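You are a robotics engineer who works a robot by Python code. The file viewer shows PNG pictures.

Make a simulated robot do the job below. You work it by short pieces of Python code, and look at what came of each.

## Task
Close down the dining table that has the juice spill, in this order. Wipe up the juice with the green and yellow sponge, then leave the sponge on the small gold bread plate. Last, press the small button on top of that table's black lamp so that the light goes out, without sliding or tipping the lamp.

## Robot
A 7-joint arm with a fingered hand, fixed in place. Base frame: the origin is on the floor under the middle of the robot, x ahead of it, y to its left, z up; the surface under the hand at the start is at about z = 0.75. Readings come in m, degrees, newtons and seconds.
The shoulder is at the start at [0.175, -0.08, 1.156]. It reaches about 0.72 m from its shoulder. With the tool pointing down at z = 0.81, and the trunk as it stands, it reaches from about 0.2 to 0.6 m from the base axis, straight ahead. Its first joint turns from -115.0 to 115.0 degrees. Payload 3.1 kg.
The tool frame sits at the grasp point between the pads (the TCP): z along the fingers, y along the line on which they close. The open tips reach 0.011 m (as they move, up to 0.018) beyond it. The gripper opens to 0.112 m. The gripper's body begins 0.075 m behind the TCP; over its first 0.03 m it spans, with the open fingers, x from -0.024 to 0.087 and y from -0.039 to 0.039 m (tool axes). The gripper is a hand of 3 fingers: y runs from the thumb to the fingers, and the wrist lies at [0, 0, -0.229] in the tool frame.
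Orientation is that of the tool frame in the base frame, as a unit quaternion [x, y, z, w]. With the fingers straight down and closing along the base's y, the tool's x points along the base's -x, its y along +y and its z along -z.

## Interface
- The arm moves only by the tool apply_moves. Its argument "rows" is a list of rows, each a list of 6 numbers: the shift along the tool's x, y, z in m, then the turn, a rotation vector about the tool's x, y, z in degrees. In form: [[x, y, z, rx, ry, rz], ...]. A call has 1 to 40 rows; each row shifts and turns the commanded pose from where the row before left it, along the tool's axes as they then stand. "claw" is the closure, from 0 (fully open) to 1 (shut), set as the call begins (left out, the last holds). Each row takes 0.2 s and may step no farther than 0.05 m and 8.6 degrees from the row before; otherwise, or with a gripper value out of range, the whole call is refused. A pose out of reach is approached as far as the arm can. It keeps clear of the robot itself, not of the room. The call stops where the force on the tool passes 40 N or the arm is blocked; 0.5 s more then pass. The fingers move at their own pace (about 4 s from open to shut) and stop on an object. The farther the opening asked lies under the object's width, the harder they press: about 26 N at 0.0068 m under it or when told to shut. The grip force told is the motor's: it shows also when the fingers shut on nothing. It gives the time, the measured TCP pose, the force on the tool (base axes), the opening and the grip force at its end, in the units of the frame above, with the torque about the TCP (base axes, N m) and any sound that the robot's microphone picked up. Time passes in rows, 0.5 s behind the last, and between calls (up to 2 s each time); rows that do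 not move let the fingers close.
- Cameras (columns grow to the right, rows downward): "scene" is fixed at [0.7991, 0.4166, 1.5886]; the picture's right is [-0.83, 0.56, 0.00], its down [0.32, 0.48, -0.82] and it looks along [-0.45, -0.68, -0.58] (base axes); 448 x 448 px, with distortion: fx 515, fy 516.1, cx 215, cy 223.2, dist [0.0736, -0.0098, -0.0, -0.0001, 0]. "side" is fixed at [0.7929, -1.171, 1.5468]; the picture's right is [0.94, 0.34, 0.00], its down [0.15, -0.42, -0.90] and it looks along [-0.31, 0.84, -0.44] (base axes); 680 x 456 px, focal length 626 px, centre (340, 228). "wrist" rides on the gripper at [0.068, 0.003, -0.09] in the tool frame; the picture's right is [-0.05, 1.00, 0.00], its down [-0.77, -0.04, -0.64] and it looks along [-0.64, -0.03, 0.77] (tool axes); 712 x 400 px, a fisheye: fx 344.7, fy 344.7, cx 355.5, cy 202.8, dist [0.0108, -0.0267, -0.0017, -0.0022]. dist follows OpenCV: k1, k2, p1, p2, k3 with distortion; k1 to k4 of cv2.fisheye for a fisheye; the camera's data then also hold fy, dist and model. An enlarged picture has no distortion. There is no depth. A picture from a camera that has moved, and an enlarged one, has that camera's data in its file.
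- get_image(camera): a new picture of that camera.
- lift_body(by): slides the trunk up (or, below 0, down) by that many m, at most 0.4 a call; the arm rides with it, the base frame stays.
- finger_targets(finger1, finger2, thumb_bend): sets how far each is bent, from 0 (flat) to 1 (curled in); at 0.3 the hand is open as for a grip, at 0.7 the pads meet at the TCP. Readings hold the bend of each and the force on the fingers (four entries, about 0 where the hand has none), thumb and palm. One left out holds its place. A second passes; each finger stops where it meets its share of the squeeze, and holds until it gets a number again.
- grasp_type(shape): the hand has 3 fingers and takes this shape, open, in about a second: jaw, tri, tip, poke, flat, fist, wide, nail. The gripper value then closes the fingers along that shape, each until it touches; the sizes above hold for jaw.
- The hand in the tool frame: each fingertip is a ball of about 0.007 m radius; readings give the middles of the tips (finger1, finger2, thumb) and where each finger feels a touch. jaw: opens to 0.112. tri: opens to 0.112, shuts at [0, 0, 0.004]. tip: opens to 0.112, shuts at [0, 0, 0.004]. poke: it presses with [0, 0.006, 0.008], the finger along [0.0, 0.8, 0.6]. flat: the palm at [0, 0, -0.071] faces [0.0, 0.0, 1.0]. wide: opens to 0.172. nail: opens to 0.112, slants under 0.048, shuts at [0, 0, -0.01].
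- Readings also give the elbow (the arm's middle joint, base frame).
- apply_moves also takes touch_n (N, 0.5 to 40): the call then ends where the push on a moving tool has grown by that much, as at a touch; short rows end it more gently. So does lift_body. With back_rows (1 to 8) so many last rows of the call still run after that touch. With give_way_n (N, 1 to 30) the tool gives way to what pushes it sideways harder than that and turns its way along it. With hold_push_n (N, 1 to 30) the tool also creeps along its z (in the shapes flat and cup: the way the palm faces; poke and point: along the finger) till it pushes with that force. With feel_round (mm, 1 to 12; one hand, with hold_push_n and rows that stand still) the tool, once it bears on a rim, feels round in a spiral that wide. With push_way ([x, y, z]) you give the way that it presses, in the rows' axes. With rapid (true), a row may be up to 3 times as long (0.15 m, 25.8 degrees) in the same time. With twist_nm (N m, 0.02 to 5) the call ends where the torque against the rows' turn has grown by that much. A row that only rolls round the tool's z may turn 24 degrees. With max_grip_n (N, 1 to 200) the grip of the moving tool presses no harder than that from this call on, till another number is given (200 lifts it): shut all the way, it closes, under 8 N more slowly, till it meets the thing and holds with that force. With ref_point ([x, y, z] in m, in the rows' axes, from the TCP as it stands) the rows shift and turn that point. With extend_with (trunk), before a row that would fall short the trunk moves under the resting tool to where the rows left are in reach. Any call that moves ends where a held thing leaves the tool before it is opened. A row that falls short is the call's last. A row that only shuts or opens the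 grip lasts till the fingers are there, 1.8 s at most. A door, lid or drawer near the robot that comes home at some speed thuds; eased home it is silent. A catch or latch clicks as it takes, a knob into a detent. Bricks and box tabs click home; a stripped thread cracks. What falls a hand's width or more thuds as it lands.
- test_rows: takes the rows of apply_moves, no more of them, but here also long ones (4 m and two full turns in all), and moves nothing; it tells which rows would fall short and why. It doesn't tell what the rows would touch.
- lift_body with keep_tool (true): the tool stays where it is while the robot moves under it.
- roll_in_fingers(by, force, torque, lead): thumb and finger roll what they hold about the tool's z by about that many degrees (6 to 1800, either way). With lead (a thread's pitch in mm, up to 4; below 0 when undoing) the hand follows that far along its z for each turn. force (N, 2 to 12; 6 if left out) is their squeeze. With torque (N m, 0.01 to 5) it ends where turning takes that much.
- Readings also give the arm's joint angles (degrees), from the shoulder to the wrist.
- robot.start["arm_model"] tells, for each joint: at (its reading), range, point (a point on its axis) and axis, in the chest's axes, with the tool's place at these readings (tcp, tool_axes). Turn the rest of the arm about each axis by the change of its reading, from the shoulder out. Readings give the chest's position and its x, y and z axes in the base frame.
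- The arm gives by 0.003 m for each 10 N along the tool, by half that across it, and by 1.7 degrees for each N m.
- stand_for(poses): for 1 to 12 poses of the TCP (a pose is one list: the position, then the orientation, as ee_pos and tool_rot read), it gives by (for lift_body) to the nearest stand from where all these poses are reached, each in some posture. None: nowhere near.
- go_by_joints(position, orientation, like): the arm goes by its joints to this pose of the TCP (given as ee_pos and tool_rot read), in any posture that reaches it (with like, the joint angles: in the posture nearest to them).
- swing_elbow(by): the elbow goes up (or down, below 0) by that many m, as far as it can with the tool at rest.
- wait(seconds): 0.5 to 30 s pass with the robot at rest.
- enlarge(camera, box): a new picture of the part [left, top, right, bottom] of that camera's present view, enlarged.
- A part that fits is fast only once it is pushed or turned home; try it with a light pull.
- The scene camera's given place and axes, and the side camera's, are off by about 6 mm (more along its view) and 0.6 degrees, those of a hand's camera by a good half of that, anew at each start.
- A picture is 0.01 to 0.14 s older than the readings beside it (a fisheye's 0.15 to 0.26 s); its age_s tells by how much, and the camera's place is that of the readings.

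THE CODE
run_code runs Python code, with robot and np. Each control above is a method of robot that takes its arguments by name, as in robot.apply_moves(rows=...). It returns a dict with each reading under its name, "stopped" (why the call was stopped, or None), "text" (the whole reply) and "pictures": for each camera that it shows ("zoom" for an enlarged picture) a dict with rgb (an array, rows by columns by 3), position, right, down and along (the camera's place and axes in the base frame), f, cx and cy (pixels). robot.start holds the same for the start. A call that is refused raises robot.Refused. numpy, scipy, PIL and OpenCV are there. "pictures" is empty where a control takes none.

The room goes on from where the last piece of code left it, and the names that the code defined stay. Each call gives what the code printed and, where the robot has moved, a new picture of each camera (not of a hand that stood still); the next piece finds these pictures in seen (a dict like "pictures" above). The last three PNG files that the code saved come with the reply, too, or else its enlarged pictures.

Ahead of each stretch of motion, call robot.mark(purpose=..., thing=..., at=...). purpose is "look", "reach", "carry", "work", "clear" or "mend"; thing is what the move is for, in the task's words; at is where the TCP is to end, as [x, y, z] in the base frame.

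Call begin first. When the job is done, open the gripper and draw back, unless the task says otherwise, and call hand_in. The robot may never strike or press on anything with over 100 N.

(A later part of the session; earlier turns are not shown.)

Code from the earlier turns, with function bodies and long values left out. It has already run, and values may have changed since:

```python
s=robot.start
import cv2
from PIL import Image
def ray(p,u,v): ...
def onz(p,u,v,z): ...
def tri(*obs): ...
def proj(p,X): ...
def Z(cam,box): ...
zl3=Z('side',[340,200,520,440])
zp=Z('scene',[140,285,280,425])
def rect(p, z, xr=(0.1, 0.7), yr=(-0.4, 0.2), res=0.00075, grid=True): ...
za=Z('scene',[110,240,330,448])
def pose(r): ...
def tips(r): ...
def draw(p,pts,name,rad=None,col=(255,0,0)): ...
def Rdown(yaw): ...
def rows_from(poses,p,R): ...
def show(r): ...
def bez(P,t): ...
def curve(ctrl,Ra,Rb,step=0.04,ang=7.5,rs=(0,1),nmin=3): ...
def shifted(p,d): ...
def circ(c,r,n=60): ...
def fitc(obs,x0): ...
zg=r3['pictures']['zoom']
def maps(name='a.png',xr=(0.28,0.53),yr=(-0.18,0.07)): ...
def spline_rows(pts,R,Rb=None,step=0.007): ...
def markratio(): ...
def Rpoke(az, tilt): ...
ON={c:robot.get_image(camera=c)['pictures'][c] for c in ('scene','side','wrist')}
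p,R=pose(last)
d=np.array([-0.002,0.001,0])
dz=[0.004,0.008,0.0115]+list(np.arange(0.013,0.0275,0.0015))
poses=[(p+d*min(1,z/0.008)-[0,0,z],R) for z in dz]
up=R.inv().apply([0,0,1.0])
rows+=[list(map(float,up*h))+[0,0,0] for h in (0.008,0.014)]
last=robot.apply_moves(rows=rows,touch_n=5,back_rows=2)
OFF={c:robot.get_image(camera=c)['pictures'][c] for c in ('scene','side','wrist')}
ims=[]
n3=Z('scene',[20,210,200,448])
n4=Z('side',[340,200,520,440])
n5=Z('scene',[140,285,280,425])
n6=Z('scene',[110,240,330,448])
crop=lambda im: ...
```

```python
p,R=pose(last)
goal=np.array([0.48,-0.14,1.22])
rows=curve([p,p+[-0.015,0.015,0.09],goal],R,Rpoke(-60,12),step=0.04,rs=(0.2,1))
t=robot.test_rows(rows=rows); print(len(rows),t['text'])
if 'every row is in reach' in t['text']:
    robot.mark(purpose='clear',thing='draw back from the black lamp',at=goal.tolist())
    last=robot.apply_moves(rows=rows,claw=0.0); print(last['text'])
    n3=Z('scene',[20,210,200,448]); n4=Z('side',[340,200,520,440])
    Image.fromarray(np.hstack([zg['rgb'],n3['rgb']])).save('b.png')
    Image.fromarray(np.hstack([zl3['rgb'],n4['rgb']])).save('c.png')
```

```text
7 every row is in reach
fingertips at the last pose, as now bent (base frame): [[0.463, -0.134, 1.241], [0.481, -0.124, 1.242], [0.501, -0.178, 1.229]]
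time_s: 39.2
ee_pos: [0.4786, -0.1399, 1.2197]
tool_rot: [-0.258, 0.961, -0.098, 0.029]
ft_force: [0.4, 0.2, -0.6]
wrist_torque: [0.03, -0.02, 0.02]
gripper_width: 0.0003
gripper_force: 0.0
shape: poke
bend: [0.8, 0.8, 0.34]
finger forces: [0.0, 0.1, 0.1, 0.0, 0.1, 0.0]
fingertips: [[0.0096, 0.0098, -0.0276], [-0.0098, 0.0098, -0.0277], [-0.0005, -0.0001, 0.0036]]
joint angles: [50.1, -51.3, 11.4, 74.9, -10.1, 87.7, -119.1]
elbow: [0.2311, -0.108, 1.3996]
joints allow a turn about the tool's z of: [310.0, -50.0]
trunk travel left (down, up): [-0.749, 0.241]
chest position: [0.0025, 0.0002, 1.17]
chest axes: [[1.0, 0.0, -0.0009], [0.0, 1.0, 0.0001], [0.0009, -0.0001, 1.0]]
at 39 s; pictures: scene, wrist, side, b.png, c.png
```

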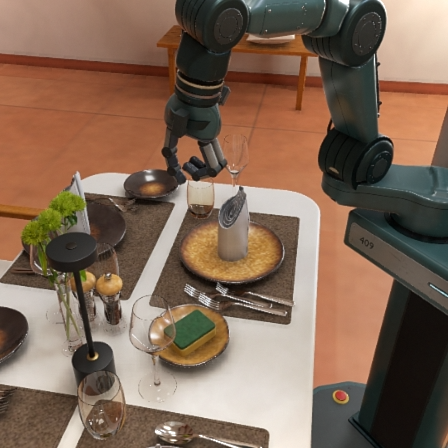

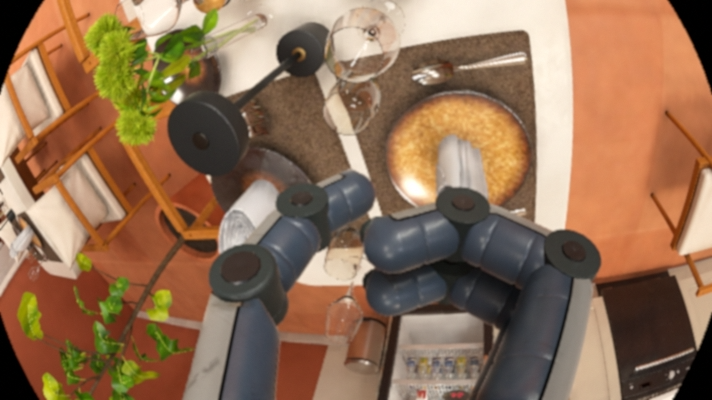

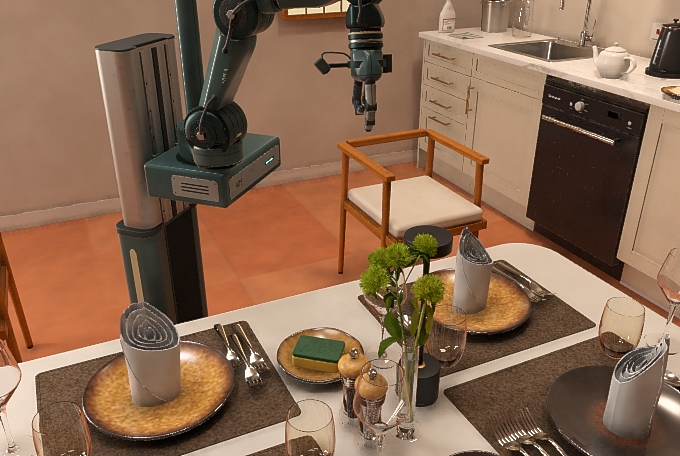

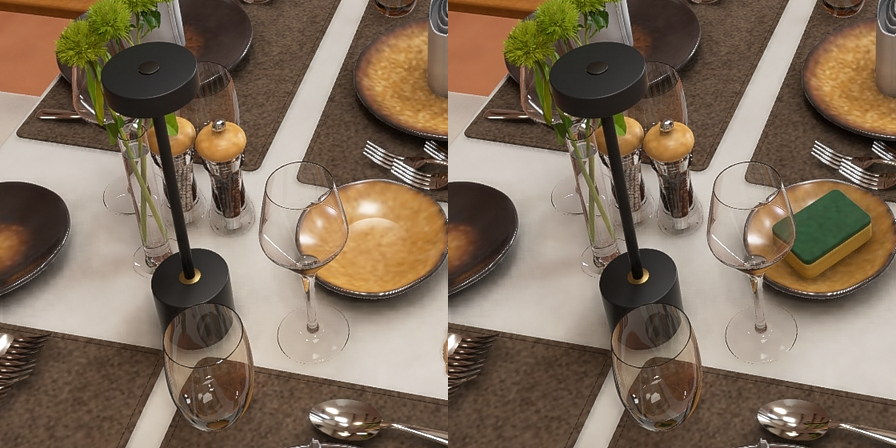

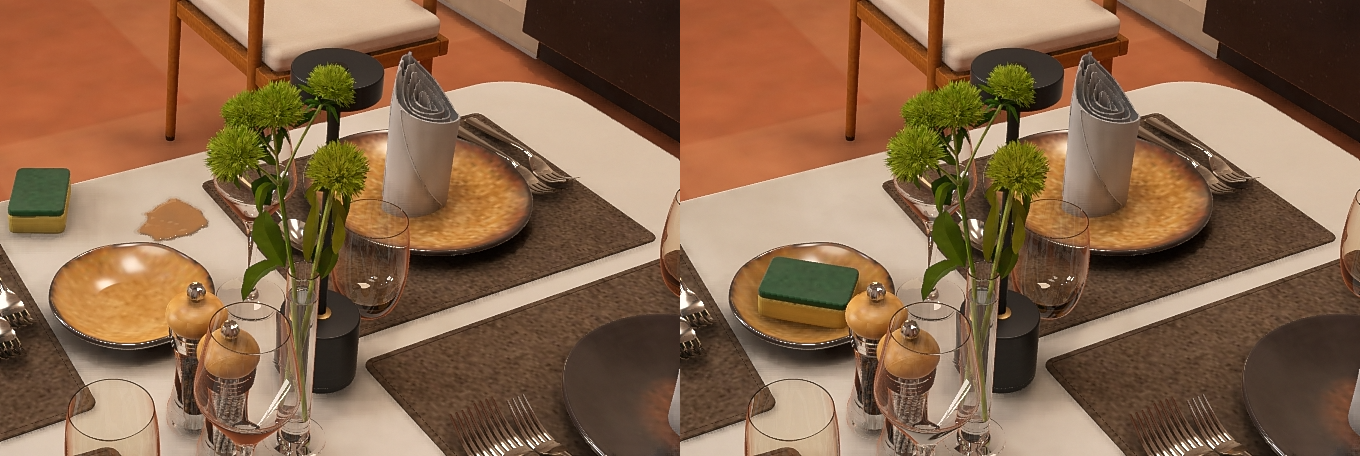

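```python
last=robot.grasp_type(shape='jaw'); print(last['text'])
n3=Z('scene',[20,210,200,448])
Image.fromarray(np.hstack([crop(zg['rgb']),crop(n3['rgb'])])).save('b.png')
```

```text
time_s: 40.1
ee_pos: [0.4791, -0.14, 1.22]
tool_rot: [-0.258, 0.961, -0.098, 0.029]
ft_force: [0.9, -0.8, 0.9]
wrist_torque: [-0.03, 0.01, -0.01]
gripper_width: 0.1096
gripper_force: 0.1
shape: jaw
bend: [0.32, 0.33, 0.31]
finger forces: [0.0, 0.1, 0.0, 0.1, 0.1, 0.0]
fingertips: [[0.0103, 0.0591, 0.004], [-0.0097, 0.0587, 0.0049], [0.0003, -0.0622, 0.0034]]
joint angles: [50.0, -51.1, 11.5, 74.6, -10.1, 88.0, -119.2]
elbow: [0.2302, -0.1078, 1.3949]
trunk travel left (down, up): [-0.749, 0.241]
chest position: [0.0028, 0.0002, 1.17]
chest axes: [[1.0, 0.0, -0.0011], [0.0, 1.0, 0.0001], [0.0011, -0.0001, 1.0]]
at 40 s; pictures: scene, wrist, side, b.png
```

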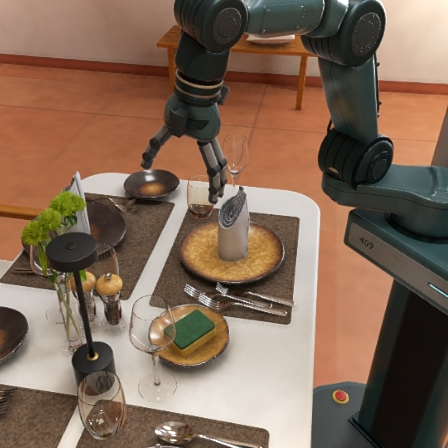

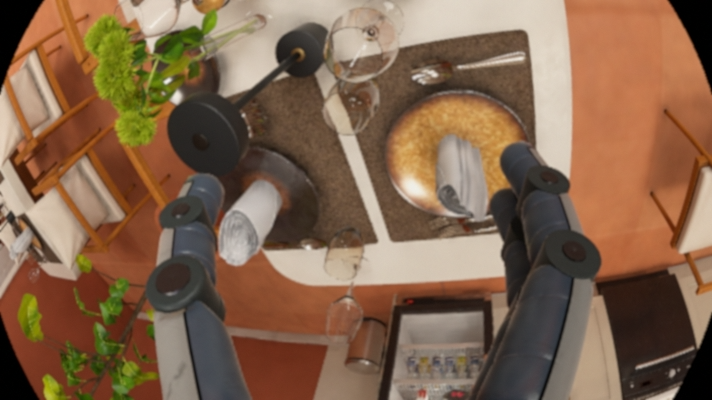

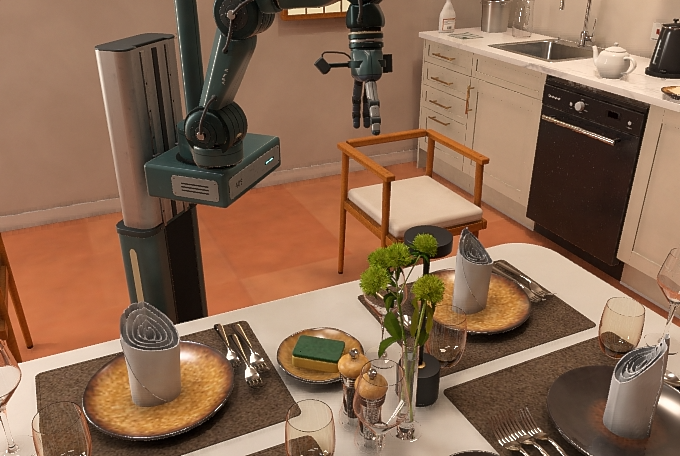

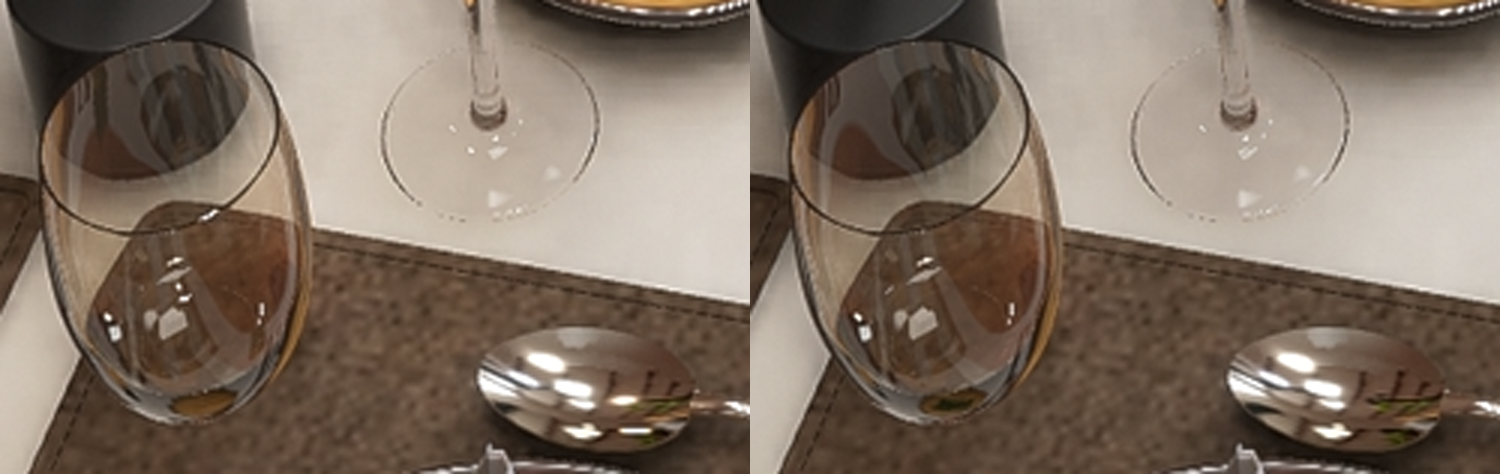

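Request:
hand_in()

```text
Handed in.
```

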